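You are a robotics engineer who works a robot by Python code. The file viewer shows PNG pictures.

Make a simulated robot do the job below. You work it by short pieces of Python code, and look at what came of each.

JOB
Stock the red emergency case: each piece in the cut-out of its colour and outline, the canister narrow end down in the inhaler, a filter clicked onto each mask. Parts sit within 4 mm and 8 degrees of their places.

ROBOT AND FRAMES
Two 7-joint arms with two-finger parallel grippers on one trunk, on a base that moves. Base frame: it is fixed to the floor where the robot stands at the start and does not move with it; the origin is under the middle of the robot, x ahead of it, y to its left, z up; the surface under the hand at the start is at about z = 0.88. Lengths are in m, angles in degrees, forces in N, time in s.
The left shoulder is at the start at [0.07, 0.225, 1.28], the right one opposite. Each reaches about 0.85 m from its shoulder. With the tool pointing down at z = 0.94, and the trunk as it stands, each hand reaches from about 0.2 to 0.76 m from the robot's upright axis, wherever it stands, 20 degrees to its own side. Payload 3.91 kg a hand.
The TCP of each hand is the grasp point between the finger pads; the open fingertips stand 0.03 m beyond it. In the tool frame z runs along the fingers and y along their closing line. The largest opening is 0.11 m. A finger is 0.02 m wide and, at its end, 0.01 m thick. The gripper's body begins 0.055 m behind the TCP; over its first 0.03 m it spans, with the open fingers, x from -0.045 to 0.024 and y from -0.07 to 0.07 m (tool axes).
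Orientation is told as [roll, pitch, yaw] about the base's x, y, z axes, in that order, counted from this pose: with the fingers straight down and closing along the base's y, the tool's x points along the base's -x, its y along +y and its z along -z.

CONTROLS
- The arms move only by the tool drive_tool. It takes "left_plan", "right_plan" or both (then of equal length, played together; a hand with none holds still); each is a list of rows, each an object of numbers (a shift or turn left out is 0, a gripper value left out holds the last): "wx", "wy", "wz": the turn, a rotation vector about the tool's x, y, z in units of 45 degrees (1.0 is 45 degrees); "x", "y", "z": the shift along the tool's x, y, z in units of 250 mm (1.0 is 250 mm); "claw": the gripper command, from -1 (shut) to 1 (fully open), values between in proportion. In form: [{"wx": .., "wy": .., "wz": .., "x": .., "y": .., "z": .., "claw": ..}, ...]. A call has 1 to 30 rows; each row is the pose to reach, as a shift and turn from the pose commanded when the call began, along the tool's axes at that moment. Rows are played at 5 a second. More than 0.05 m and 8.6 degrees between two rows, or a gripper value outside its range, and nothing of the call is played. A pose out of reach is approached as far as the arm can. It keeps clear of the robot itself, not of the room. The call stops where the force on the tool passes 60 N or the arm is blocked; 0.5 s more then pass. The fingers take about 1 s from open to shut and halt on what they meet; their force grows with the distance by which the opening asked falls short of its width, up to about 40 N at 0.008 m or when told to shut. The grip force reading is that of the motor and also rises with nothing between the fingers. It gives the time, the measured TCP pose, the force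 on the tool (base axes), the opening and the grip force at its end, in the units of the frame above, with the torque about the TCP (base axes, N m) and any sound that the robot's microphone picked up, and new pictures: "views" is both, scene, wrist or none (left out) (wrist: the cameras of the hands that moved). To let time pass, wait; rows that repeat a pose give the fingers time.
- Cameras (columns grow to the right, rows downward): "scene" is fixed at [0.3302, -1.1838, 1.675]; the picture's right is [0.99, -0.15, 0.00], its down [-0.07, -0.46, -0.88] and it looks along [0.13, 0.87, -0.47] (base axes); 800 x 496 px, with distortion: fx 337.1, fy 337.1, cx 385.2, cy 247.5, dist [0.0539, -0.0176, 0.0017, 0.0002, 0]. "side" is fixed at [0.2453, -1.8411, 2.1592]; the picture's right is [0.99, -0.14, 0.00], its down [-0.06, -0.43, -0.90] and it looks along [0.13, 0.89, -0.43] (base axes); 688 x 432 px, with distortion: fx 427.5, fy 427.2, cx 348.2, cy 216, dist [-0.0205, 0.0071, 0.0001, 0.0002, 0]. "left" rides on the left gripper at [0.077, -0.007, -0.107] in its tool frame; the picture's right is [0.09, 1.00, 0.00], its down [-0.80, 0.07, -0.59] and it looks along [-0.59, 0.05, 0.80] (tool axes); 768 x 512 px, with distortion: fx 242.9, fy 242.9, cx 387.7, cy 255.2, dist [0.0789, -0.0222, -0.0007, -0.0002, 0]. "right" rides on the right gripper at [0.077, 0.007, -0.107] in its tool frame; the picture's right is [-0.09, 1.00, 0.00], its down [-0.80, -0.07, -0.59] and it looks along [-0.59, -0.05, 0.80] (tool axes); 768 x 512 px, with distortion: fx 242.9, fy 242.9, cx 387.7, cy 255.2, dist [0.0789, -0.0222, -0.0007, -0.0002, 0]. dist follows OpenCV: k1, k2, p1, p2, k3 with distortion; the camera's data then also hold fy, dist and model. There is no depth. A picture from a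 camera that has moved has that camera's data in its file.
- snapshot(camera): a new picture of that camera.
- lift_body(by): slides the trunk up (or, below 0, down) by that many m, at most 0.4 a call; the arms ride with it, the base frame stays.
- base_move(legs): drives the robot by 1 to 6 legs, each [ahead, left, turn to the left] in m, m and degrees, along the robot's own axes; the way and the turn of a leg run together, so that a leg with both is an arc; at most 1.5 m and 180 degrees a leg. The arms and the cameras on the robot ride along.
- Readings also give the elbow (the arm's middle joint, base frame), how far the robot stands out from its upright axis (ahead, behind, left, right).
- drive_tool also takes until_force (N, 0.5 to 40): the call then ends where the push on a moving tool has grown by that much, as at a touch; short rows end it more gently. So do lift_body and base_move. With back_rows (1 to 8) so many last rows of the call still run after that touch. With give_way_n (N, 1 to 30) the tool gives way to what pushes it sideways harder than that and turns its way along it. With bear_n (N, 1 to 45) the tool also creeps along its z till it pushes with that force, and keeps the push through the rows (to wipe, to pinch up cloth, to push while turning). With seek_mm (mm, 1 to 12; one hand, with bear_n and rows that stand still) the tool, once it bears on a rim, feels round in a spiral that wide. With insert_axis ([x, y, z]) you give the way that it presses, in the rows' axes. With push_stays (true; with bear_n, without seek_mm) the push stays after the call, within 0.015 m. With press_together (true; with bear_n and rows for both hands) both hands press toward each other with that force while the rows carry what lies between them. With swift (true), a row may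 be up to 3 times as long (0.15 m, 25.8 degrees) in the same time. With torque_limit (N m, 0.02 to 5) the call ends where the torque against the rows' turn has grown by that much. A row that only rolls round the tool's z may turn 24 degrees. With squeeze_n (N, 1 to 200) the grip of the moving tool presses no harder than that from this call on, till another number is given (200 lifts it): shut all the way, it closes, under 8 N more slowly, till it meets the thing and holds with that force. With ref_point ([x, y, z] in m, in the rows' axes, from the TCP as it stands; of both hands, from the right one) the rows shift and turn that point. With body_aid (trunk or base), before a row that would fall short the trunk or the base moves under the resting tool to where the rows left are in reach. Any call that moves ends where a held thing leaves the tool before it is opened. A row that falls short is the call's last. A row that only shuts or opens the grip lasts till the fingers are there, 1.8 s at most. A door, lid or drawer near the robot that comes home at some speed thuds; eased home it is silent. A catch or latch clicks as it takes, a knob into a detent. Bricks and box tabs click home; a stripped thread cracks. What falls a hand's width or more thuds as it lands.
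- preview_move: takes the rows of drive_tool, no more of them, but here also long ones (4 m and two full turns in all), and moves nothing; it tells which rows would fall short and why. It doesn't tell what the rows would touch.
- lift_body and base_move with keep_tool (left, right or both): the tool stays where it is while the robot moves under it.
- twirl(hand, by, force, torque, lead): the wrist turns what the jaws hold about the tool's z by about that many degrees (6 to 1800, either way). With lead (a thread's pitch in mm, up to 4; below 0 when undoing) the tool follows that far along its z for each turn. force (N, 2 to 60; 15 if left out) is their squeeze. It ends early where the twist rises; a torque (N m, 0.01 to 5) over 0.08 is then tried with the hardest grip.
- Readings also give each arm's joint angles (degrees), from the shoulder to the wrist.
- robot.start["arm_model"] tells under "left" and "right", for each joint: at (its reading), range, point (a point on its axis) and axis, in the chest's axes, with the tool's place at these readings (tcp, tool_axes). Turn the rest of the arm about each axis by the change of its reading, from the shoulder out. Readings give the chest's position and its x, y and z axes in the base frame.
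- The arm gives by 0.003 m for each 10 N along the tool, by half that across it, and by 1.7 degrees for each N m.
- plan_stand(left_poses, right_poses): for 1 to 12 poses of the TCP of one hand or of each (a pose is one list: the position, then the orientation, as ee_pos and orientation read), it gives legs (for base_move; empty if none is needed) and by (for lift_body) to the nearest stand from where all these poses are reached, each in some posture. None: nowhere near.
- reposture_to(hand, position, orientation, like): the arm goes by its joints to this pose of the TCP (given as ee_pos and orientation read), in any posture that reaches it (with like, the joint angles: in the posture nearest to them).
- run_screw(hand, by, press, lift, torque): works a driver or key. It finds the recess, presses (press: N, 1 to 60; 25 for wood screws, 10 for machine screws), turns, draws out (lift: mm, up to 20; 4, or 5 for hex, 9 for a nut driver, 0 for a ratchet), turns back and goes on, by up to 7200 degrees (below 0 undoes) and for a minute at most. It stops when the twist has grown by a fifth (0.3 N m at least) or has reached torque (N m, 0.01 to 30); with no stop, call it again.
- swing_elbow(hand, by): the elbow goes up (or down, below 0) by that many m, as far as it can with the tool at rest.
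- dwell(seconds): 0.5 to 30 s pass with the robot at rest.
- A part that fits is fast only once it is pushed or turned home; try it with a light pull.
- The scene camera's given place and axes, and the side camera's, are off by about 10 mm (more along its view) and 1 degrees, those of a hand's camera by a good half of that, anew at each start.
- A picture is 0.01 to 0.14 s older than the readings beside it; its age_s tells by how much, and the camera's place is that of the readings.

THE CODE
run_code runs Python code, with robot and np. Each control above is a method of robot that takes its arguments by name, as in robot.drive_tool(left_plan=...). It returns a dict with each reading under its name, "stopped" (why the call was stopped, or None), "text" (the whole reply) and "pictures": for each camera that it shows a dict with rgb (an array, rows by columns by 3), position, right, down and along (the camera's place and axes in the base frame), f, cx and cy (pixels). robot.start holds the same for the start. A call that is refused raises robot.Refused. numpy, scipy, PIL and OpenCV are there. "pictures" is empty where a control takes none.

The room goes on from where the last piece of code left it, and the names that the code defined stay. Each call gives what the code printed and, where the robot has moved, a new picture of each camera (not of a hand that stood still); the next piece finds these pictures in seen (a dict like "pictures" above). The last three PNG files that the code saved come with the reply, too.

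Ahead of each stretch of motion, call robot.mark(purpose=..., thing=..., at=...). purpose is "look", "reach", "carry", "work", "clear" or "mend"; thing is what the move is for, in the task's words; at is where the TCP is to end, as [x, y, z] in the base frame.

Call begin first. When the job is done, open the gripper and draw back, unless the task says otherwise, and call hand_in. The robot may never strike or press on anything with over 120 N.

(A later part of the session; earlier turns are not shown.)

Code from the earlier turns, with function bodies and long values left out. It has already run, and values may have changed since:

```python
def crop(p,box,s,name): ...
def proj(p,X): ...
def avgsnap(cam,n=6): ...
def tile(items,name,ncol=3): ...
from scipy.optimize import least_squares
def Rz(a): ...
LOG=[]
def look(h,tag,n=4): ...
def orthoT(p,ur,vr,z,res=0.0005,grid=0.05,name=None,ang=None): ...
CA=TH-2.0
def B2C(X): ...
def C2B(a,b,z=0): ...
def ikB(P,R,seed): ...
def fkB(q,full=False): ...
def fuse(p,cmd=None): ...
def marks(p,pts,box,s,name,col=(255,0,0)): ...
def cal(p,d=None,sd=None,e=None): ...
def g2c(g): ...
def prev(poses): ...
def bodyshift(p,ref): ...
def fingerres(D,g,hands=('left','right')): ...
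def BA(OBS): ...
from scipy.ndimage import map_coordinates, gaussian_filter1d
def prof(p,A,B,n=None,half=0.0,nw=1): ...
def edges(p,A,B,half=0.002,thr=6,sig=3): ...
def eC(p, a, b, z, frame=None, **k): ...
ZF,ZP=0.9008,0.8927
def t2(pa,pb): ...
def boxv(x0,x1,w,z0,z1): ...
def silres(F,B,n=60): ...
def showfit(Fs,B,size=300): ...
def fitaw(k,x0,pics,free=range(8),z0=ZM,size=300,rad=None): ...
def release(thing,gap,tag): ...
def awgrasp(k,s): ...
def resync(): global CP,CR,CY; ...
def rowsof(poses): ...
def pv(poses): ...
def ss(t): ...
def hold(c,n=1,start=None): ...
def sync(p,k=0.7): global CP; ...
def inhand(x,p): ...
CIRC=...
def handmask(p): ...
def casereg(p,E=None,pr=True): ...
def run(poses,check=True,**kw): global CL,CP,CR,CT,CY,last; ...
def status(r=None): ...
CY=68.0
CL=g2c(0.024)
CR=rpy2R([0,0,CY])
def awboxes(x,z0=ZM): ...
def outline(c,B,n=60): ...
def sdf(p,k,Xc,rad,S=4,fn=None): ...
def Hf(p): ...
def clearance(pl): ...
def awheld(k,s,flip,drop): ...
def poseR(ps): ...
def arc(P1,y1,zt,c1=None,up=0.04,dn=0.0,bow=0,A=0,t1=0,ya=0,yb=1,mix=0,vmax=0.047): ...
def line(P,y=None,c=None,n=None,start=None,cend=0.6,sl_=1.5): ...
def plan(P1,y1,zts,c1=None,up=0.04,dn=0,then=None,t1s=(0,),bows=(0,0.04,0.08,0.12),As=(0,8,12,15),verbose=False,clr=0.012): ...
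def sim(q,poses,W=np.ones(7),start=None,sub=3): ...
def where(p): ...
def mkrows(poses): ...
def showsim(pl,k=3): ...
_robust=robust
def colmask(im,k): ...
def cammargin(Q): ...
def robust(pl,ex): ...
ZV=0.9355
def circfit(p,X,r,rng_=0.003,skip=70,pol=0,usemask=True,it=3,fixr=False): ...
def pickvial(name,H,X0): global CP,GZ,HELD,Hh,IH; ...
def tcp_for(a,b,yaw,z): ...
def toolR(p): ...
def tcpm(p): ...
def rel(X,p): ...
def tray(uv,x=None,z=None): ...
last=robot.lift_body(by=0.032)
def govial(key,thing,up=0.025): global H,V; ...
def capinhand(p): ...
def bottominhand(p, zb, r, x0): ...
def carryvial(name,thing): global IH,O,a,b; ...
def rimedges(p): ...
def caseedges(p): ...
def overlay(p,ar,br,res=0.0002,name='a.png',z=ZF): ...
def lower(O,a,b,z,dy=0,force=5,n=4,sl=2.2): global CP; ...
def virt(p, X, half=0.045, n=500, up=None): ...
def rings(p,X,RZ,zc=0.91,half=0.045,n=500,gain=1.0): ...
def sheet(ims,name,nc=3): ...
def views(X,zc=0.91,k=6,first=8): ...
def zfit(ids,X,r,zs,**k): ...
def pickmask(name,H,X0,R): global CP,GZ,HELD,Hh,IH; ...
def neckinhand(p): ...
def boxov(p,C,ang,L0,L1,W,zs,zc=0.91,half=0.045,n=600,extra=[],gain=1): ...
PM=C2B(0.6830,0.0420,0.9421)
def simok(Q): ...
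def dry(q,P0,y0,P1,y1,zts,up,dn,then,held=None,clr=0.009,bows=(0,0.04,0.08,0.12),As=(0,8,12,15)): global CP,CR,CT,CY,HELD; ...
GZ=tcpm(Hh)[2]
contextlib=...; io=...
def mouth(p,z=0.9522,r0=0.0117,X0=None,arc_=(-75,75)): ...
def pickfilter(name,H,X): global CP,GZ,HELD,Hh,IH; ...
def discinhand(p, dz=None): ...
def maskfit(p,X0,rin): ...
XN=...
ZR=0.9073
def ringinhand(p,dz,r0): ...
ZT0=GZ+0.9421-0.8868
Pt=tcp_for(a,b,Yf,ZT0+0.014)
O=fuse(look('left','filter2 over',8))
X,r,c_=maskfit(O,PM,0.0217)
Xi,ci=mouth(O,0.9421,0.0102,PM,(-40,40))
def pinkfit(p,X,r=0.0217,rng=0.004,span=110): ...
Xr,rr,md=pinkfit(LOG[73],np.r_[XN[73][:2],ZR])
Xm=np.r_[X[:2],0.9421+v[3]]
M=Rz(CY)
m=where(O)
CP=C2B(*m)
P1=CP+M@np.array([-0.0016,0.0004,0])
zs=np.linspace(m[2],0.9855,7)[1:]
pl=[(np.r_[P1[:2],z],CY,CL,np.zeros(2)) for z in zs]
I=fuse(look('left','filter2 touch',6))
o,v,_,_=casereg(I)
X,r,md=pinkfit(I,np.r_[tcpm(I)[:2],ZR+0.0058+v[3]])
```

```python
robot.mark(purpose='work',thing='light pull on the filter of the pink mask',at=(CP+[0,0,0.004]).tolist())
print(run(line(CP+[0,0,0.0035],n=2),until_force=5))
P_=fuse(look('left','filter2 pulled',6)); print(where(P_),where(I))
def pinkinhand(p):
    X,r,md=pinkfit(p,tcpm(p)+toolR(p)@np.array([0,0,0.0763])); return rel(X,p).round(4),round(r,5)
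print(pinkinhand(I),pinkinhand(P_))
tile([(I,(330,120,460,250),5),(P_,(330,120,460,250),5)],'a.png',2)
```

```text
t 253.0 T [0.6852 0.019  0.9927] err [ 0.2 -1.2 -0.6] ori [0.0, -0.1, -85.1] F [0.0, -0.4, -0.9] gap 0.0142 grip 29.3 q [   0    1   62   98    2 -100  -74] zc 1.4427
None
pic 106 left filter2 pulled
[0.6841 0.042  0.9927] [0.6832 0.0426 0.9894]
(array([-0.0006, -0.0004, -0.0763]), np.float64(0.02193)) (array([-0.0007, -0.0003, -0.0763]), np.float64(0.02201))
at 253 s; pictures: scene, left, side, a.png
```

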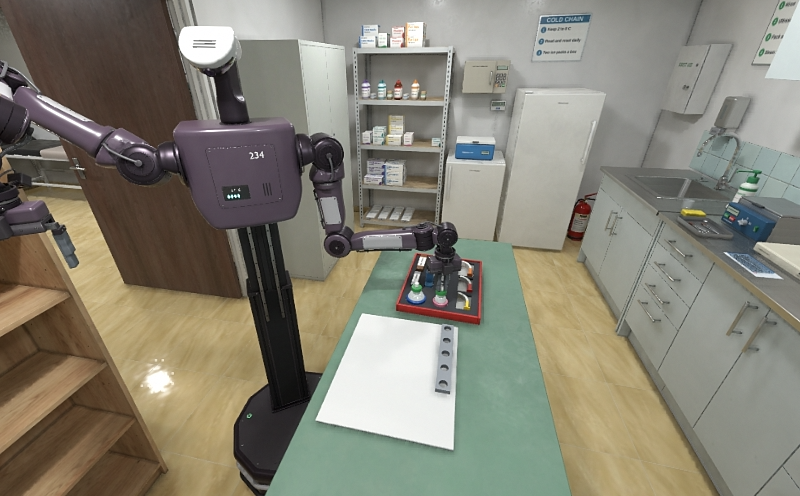

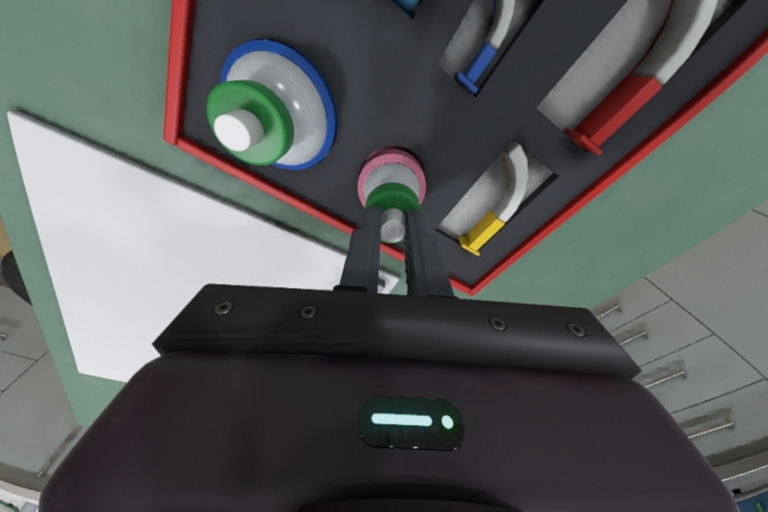

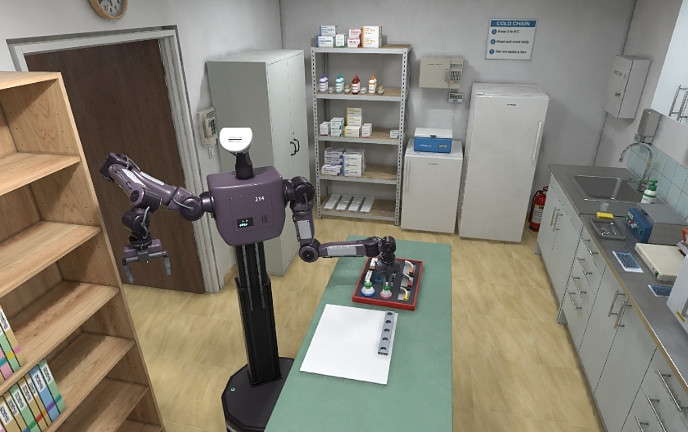

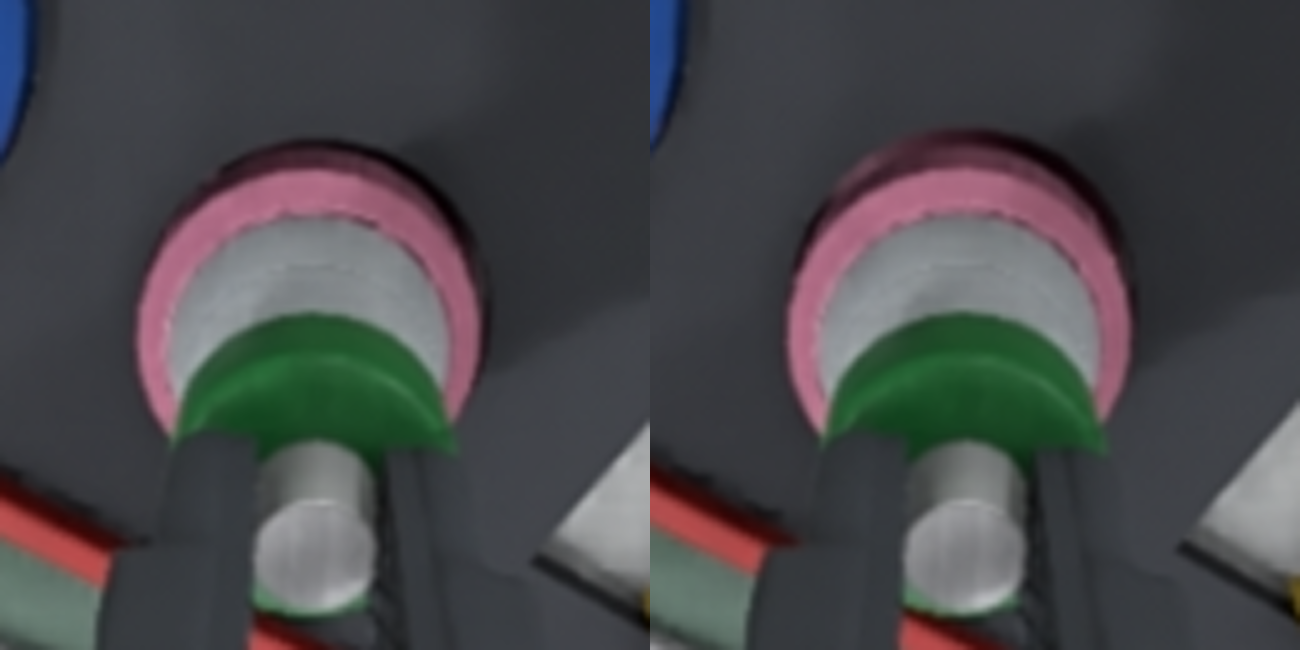

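```python
m=where(P_); CP=C2B(*m); robot.mark(purpose='work',thing='seat the pink mask with its filter',at=C2B(0.6835,0.0430,0.989).tolist())
print(run(line(C2B(0.6835,0.0429,0.9848),n=3),until_force=8))
I=fuse(look('left','filter2 seated',6)); print(where(I),pinkinhand(I))
assert where(I)[2]<0.991
CP=C2B(*where(I)); R_=release('filter',0.032,'filter2 released'); HELD=np.zeros((0,3))
o,v,_,_=casereg(R_); X,r,md=pinkfit(R_,np.r_[tcpm(R_)[:2],ZR+0.0058+v[3]]); print(B2C(X)-[*o,v[3]],r)
# plan the way back
Pe=C2B(0.60,0.16,1.13); ua=C2B(1,0,0)[:2]
pl=[(CP+[0,0,0.025],CY,CL,np.zeros(2))]; P0=pl[0][0]; n=8
for i in range(1,n+1):
    t=i/n; s=ss(t)*0.5+0.5*t; sz=1-(1-t)**1.8
    pl.append((P0+(Pe-P0)*[s,s,sz],CY+(-45-CY)*s,CL+(1-CL)*min(1,t*1.5),ua*16*s))
Q=sim(last['left_joint angles'],pl,start=(CP,CR)); print(Q.round().astype(int).tolist(),clearance(pl),simok(Q),_robust(pl,[]))
tile([(R_,(330,120,460,250),5)],'a.png',1)
```

```text
t 253.9 T [0.6836 0.0191 0.9899] err [-1.   0.   5.1] ori [0.2, -0.1, -85.1] F [0.2, 1.2, 6.6] gap 0.0142 grip 29.5 q [  0   1  62  98   2 -99 -74] zc 1.4417
None
pic 107 left filter2 seated
[0.6826 0.0431 0.9893] (array([-0.0009, -0.0003, -0.0763]), np.float64(0.02188))
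t 255.5 T [0.6845 0.0194 0.989 ] err [ 0.9  0.1 -0.3] ori [-0.4, 0.1, -85.2] F [-0.4, -0.4, 0.3] gap 0.032 grip 0.0 q [  0   1  62  98   2 -99 -74] zc 1.4425
pic 108 left filter2 released
filter2 released n 68 case seen at offset mm [-0.29 -0.58] deg -0.17 dz -0.55 mad 0.31
[0.68245367 0.04376576 0.9131    ] 0.021846854978761432
[[0, 2, 61, 101, 2, -103, -73], [0, 1, 63, 106, 3, -106, -72], [-1, 0, 65, 111, 5, -108, -71], [-1, -1, 68, 116, 6, -109, -70], [-1, -3, 72, 120, 9, -109, -70], [-1, -4, 76, 123, 11, -109, -70], [0, -5, 80, 126, 13, -110, -70], [2, -6, 84, 127, 15, -110, -71], [3, -6, 87, 128, 16, -109, -72]] (np.float64(0.020965603512226035), 'pm') None None
at 256 s; pictures: scene, left, side, a.png
```

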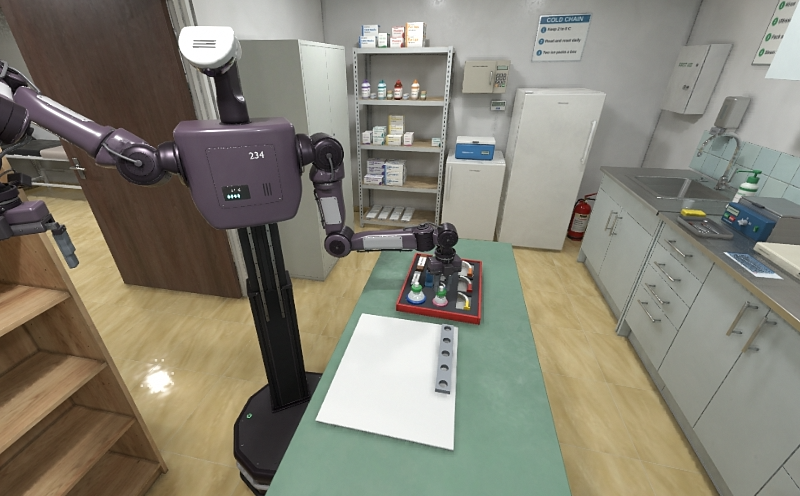

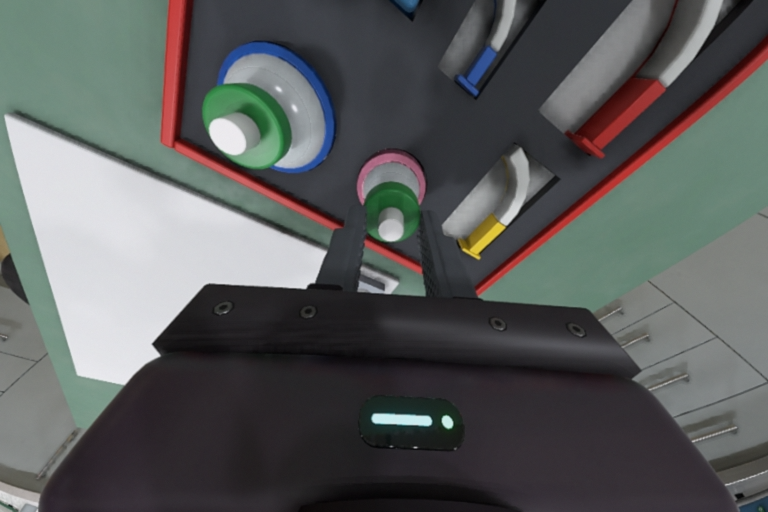

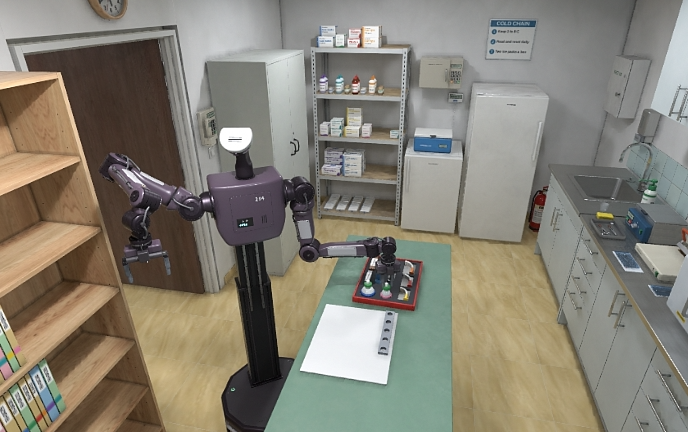

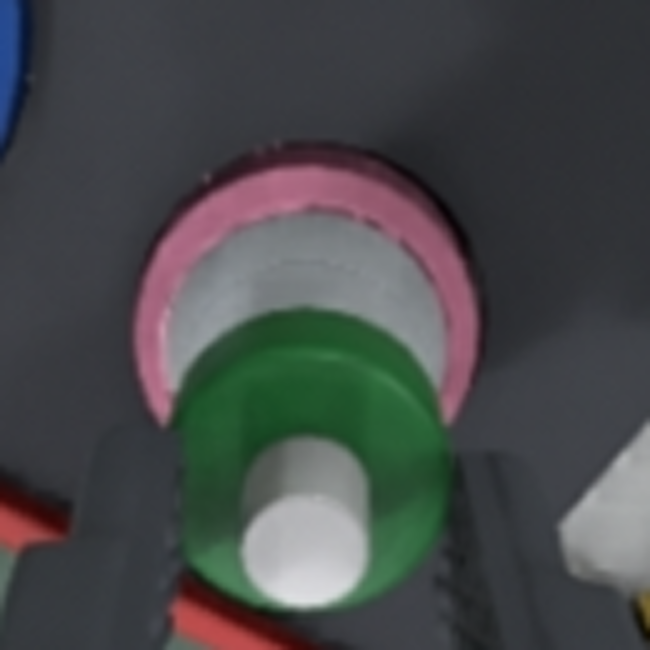

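```python
pl=[(CP+[0,0,0.03],CY,CL,np.zeros(2))]; P0=pl[0][0]; n=10; Pe=C2B(0.60,0.185,1.125)
for i in range(1,n+1):
    t=i/n; s=ss(t)*0.5+0.5*t; sz=1-(1-t)**1.8
    pl.append((P0+(Pe-P0)*[s,s,sz],CY+(-24-CY)*s,CL+(1-CL)*min(1,t*1.5),ua*16*s))
Q=sim(last['left_joint angles'],pl,start=(CP,CR)); t=_robust(pl,[]); print(Q.round().astype(int).tolist(),clearance(pl),simok(Q),t)
assert t is None and simok(Q) is None
robot.mark(purpose='clear',thing='stocked emergency case',at=Pe.tolist())
run(pl); E=fuse(look('left','final',10))
crop(E,(150,0,640,300),3,'a.png')
orthoT(cal(E),(0.52,0.85),(-0.03,0.41),ZF,0.0004,0.05,'b.png',CA)
sc=avgsnap('scene',10); crop(sc,(385,235,495,335),9,'c.png')
```

```text
[[0, 2, 61, 102, 2, -104, -73], [0, 1, 63, 106, 3, -106, -72], [-1, 1, 64, 109, 5, -107, -70], [-2, 0, 67, 113, 7, -108, -68], [-2, -1, 69, 116, 10, -109, -65], [-2, -2, 73, 119, 12, -109, -63], [-2, -3, 76, 121, 15, -109, -61], [-1, -3, 80, 123, 17, -109, -60], [0, -3, 83, 124, 19, -110, -59], [1, -3, 86, 124, 21, -110, -58], [2, -3, 88, 125, 23, -110, -58]] (np.float64(0.02219220652913683), 'pm') None None
t 258.1 T [0.6077 0.1653 1.1217] err [ 1.6  1.4 -3.3] ori [0.2, -16.4, -24.0] F [0.1, 0.4, 0.8] gap 0.1101 grip 0.1 q [   3   -3   90  124   21 -109  -59] zc 1.4418
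pic 109 left final
at 258 s; pictures: scene, left, side, a.png, b.png, c.png
```

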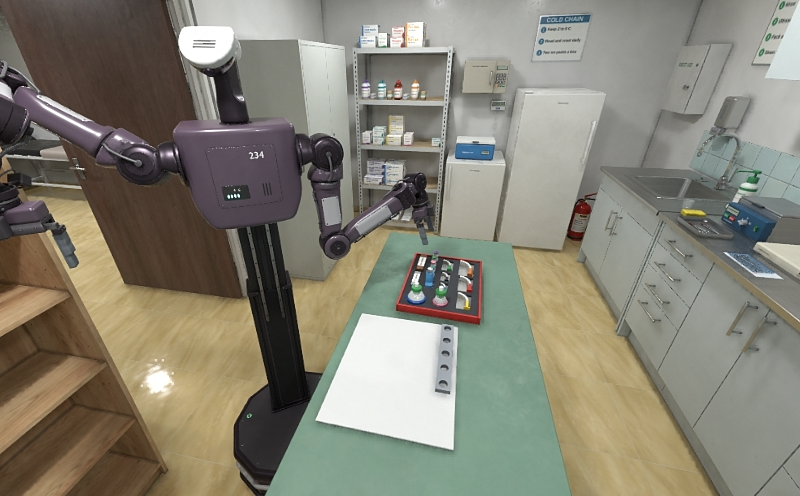

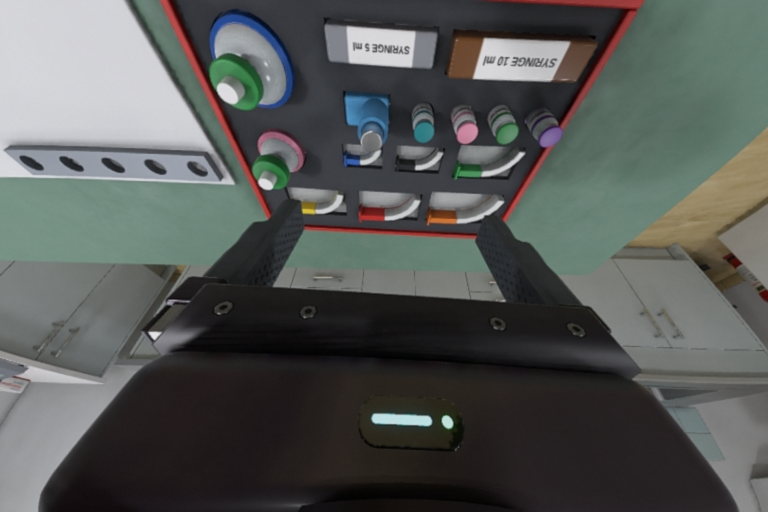

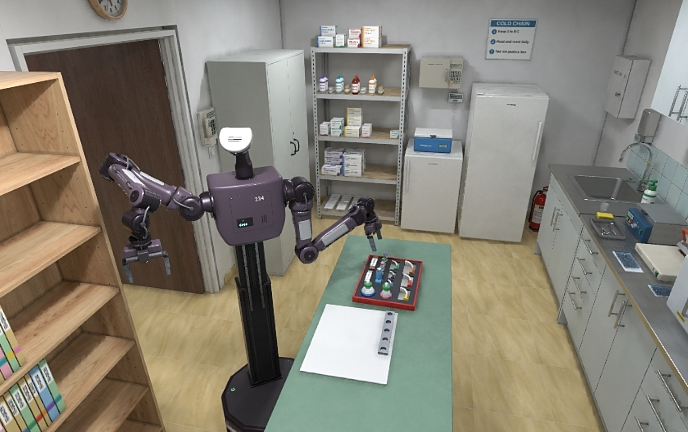

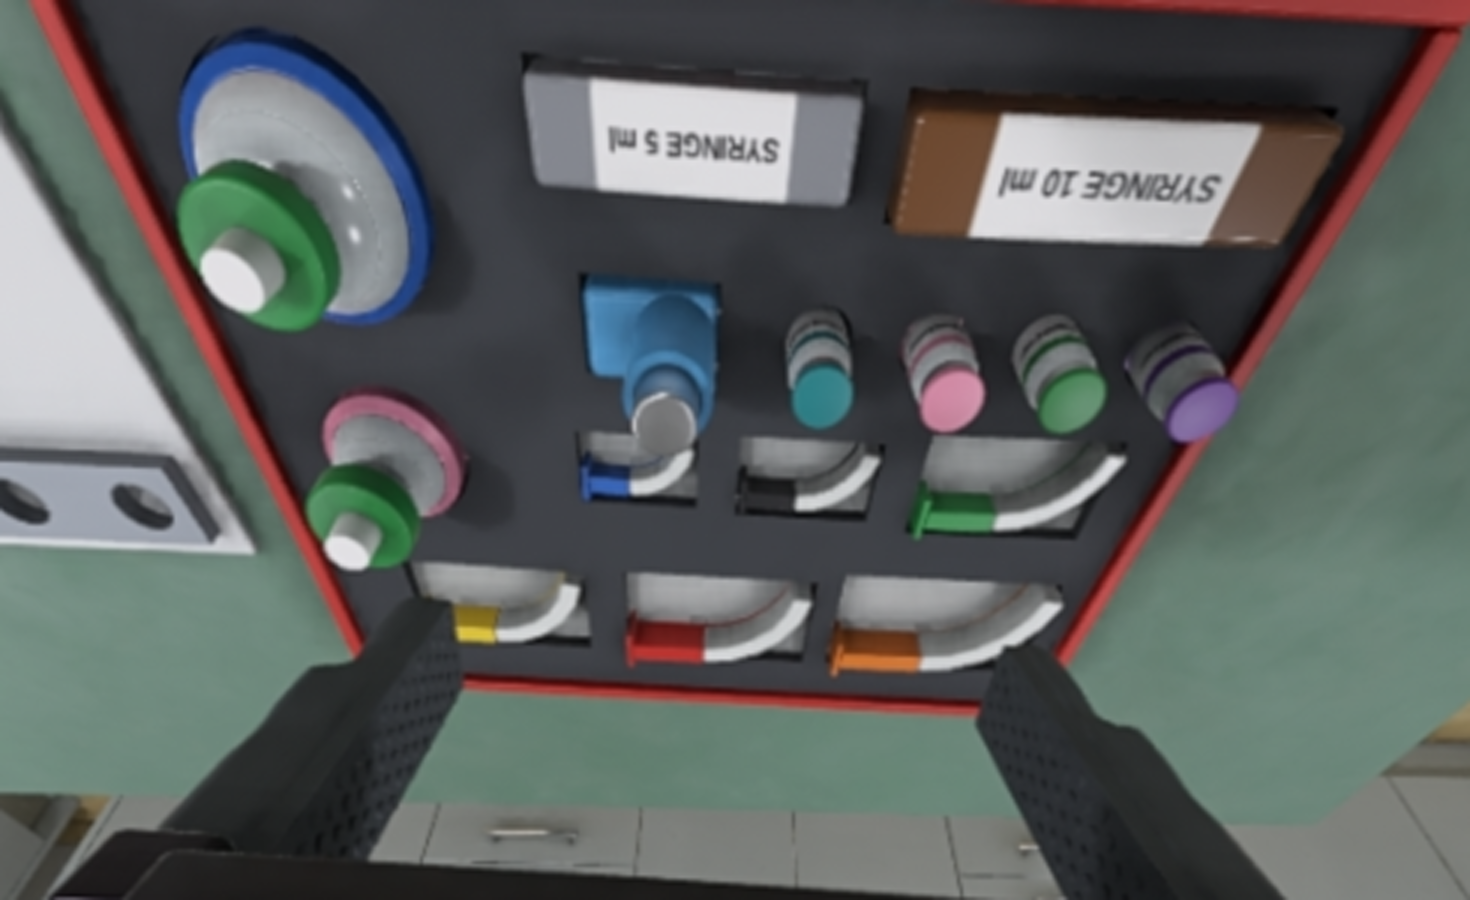

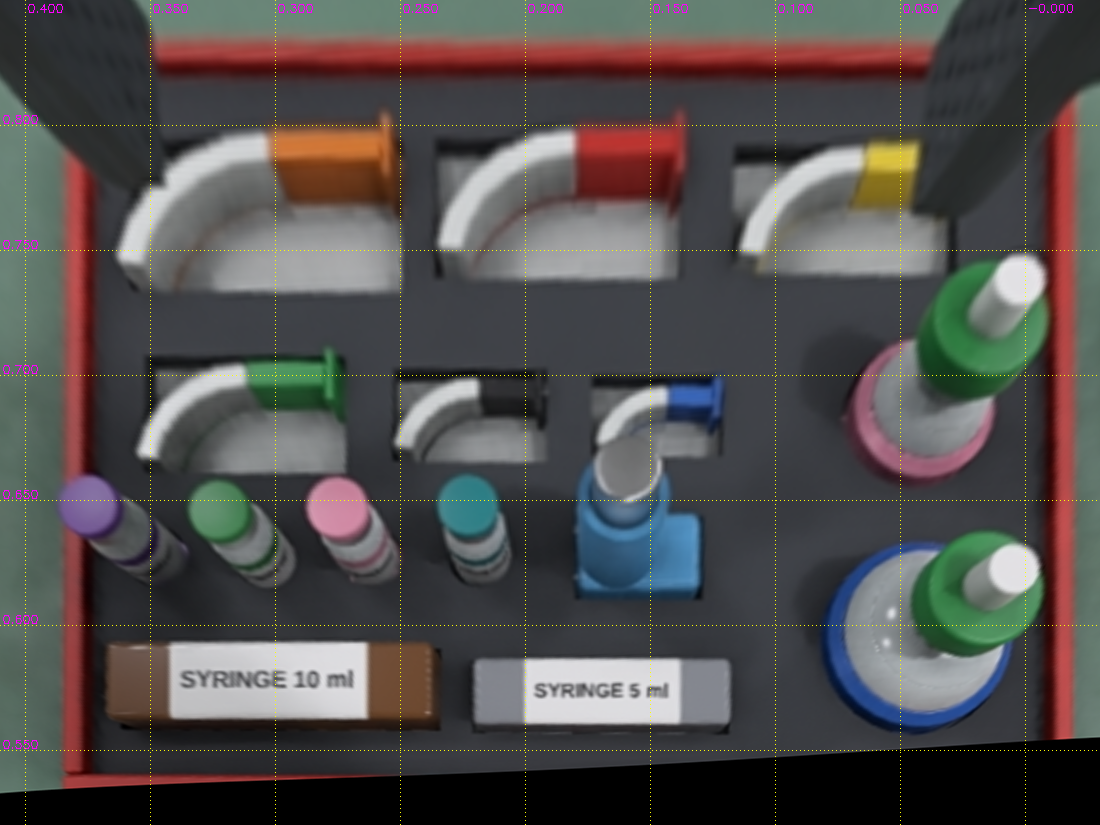

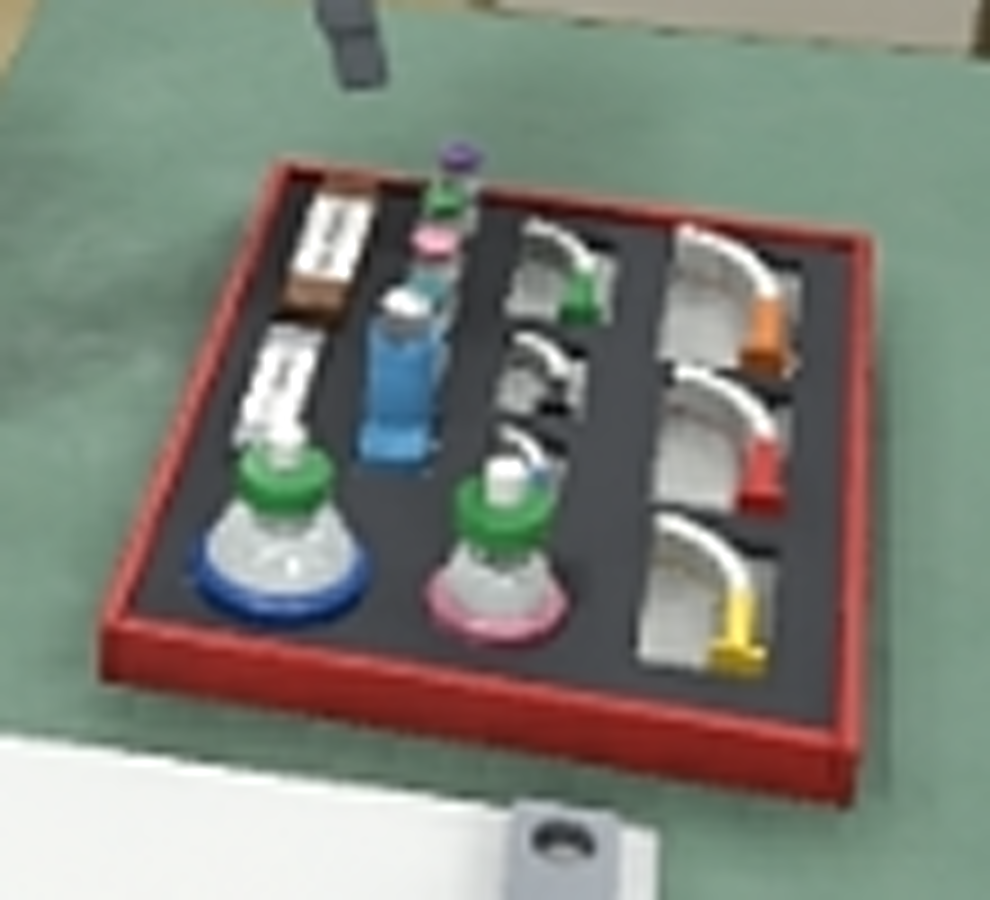

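```python
for p in(E,LOG[88]):
    o,v,_,_=casereg(p)
    for k in('teal','pinkv','greenv','purple'):
        a,b,_=CIRC[k]
        try:
            with contextlib.redirect_stdout(io.StringIO()): X,r=circfit(p,C2B(a+o[0],b+o[1],ZV+0.0058+v[3]),0.0102,0.003,skip=70,usemask=False)
            print(k,'cap off its hole, mm',((B2C(X)[:2]-o-[a,b])*1000).round(1),round(r,4))
        except Exception as e: print(k,'not seen')
o,v,_,_=casereg(E,pr=False)
for k,(a,b),z,r0 in(('filter on blue',CIRC['bmask'][:2],0.9716,0.0075),('filter on pink',CIRC['pmask'][:2],0.9716,0.0075),('canister',(0.6262,0.1635),0.9683,0.010)):
    with contextlib.redirect_stdout(io.StringIO()): X,r=circfit(E,C2B(a+o[0],b+o[1],z+v[3]),r0,0.003,skip=60,usemask=False)
    print(k,'top off its place, mm',((B2C(X)[:2]-o-[a,b])*1000).round(1),round(r,4))
```

```text
final n 107 case seen at offset mm [-0.12 -0.34] deg -0.07 dz 1.26 mad 0.24
teal cap off its hole, mm [ 1.2 -0.6] 0.0103
pinkv cap off its hole, mm [0.3 1.3] 0.0104
greenv cap off its hole, mm [-0.9 -0.9] 0.01
purple cap off its hole, mm [0.9 0.9] 0.0098
inhaler released n 39 case seen at offset mm [ 0.44 -1.51] deg 0.02 dz 0.87 mad 0.26
teal cap off its hole, mm [ 1.1 -0.1] 0.01
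pinkv cap off its hole, mm [-0.1  2.1] 0.0099
greenv cap off its hole, mm [-1.3 -0.3] 0.0101
purple cap off its hole, mm [0.2 1.6] 0.01
filter on blue top off its place, mm [0.8 2.9] 0.0075
filter on pink top off its place, mm [-1.6  1.8] 0.0076
canister top off its place, mm [0.  0.8] 0.0104
at 258 s; pictures: none, as the robot has not moved
```

```python
for k,(a,b),ps in(('blue',CIRC['bmask'][:2],(E,LOG[104],LOG[108],LOG[101])),('pink',CIRC['pmask'][:2],(E,LOG[108]))):
    for z in(0.9696,0.9706,0.9716,0.9726):
        out=[]
        for p in ps:
            o,v,_,_=casereg(p,pr=False)
            with contextlib.redirect_stdout(io.StringIO()): X,r=circfit(p,C2B(a+o[0],b+o[1],z+v[3]),0.0075,0.003,skip=70,usemask=False,pol=-1)
            out.append(((B2C(X)[:2]-o-[a,b])*1000).round(1).tolist())
        print(k,z,out)
```

```text
blue 0.9696 [[1.6, 1.7], [0.4, 2.5], [0.5, 0.5], [1.5, -0.2]]
blue 0.9706 [[1.2, 2.3], [0.8, 2.9], [0.9, 0.9], [1.0, 0.1]]
blue 0.9716 [[0.8, 2.9], [1.1, 3.3], [1.3, 1.4], [0.5, 0.5]]
blue 0.9726 [[0.4, 3.5], [1.4, 3.7], [1.7, 1.9], [-0.0, 0.8]]
pink 0.9696 [[0.0, 0.5], [0.3, -0.9]]
pink 0.9706 [[-0.8, 1.1], [-0.0, -0.4]]
pink 0.9716 [[-1.5, 1.7], [-0.4, 0.1]]
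pink 0.9726 [[-2.3, 2.3], [-0.7, 0.6]]
at 258 s; pictures: none, as the robot has not moved
```

Request:
hand_in()

```text
Handed in.
```

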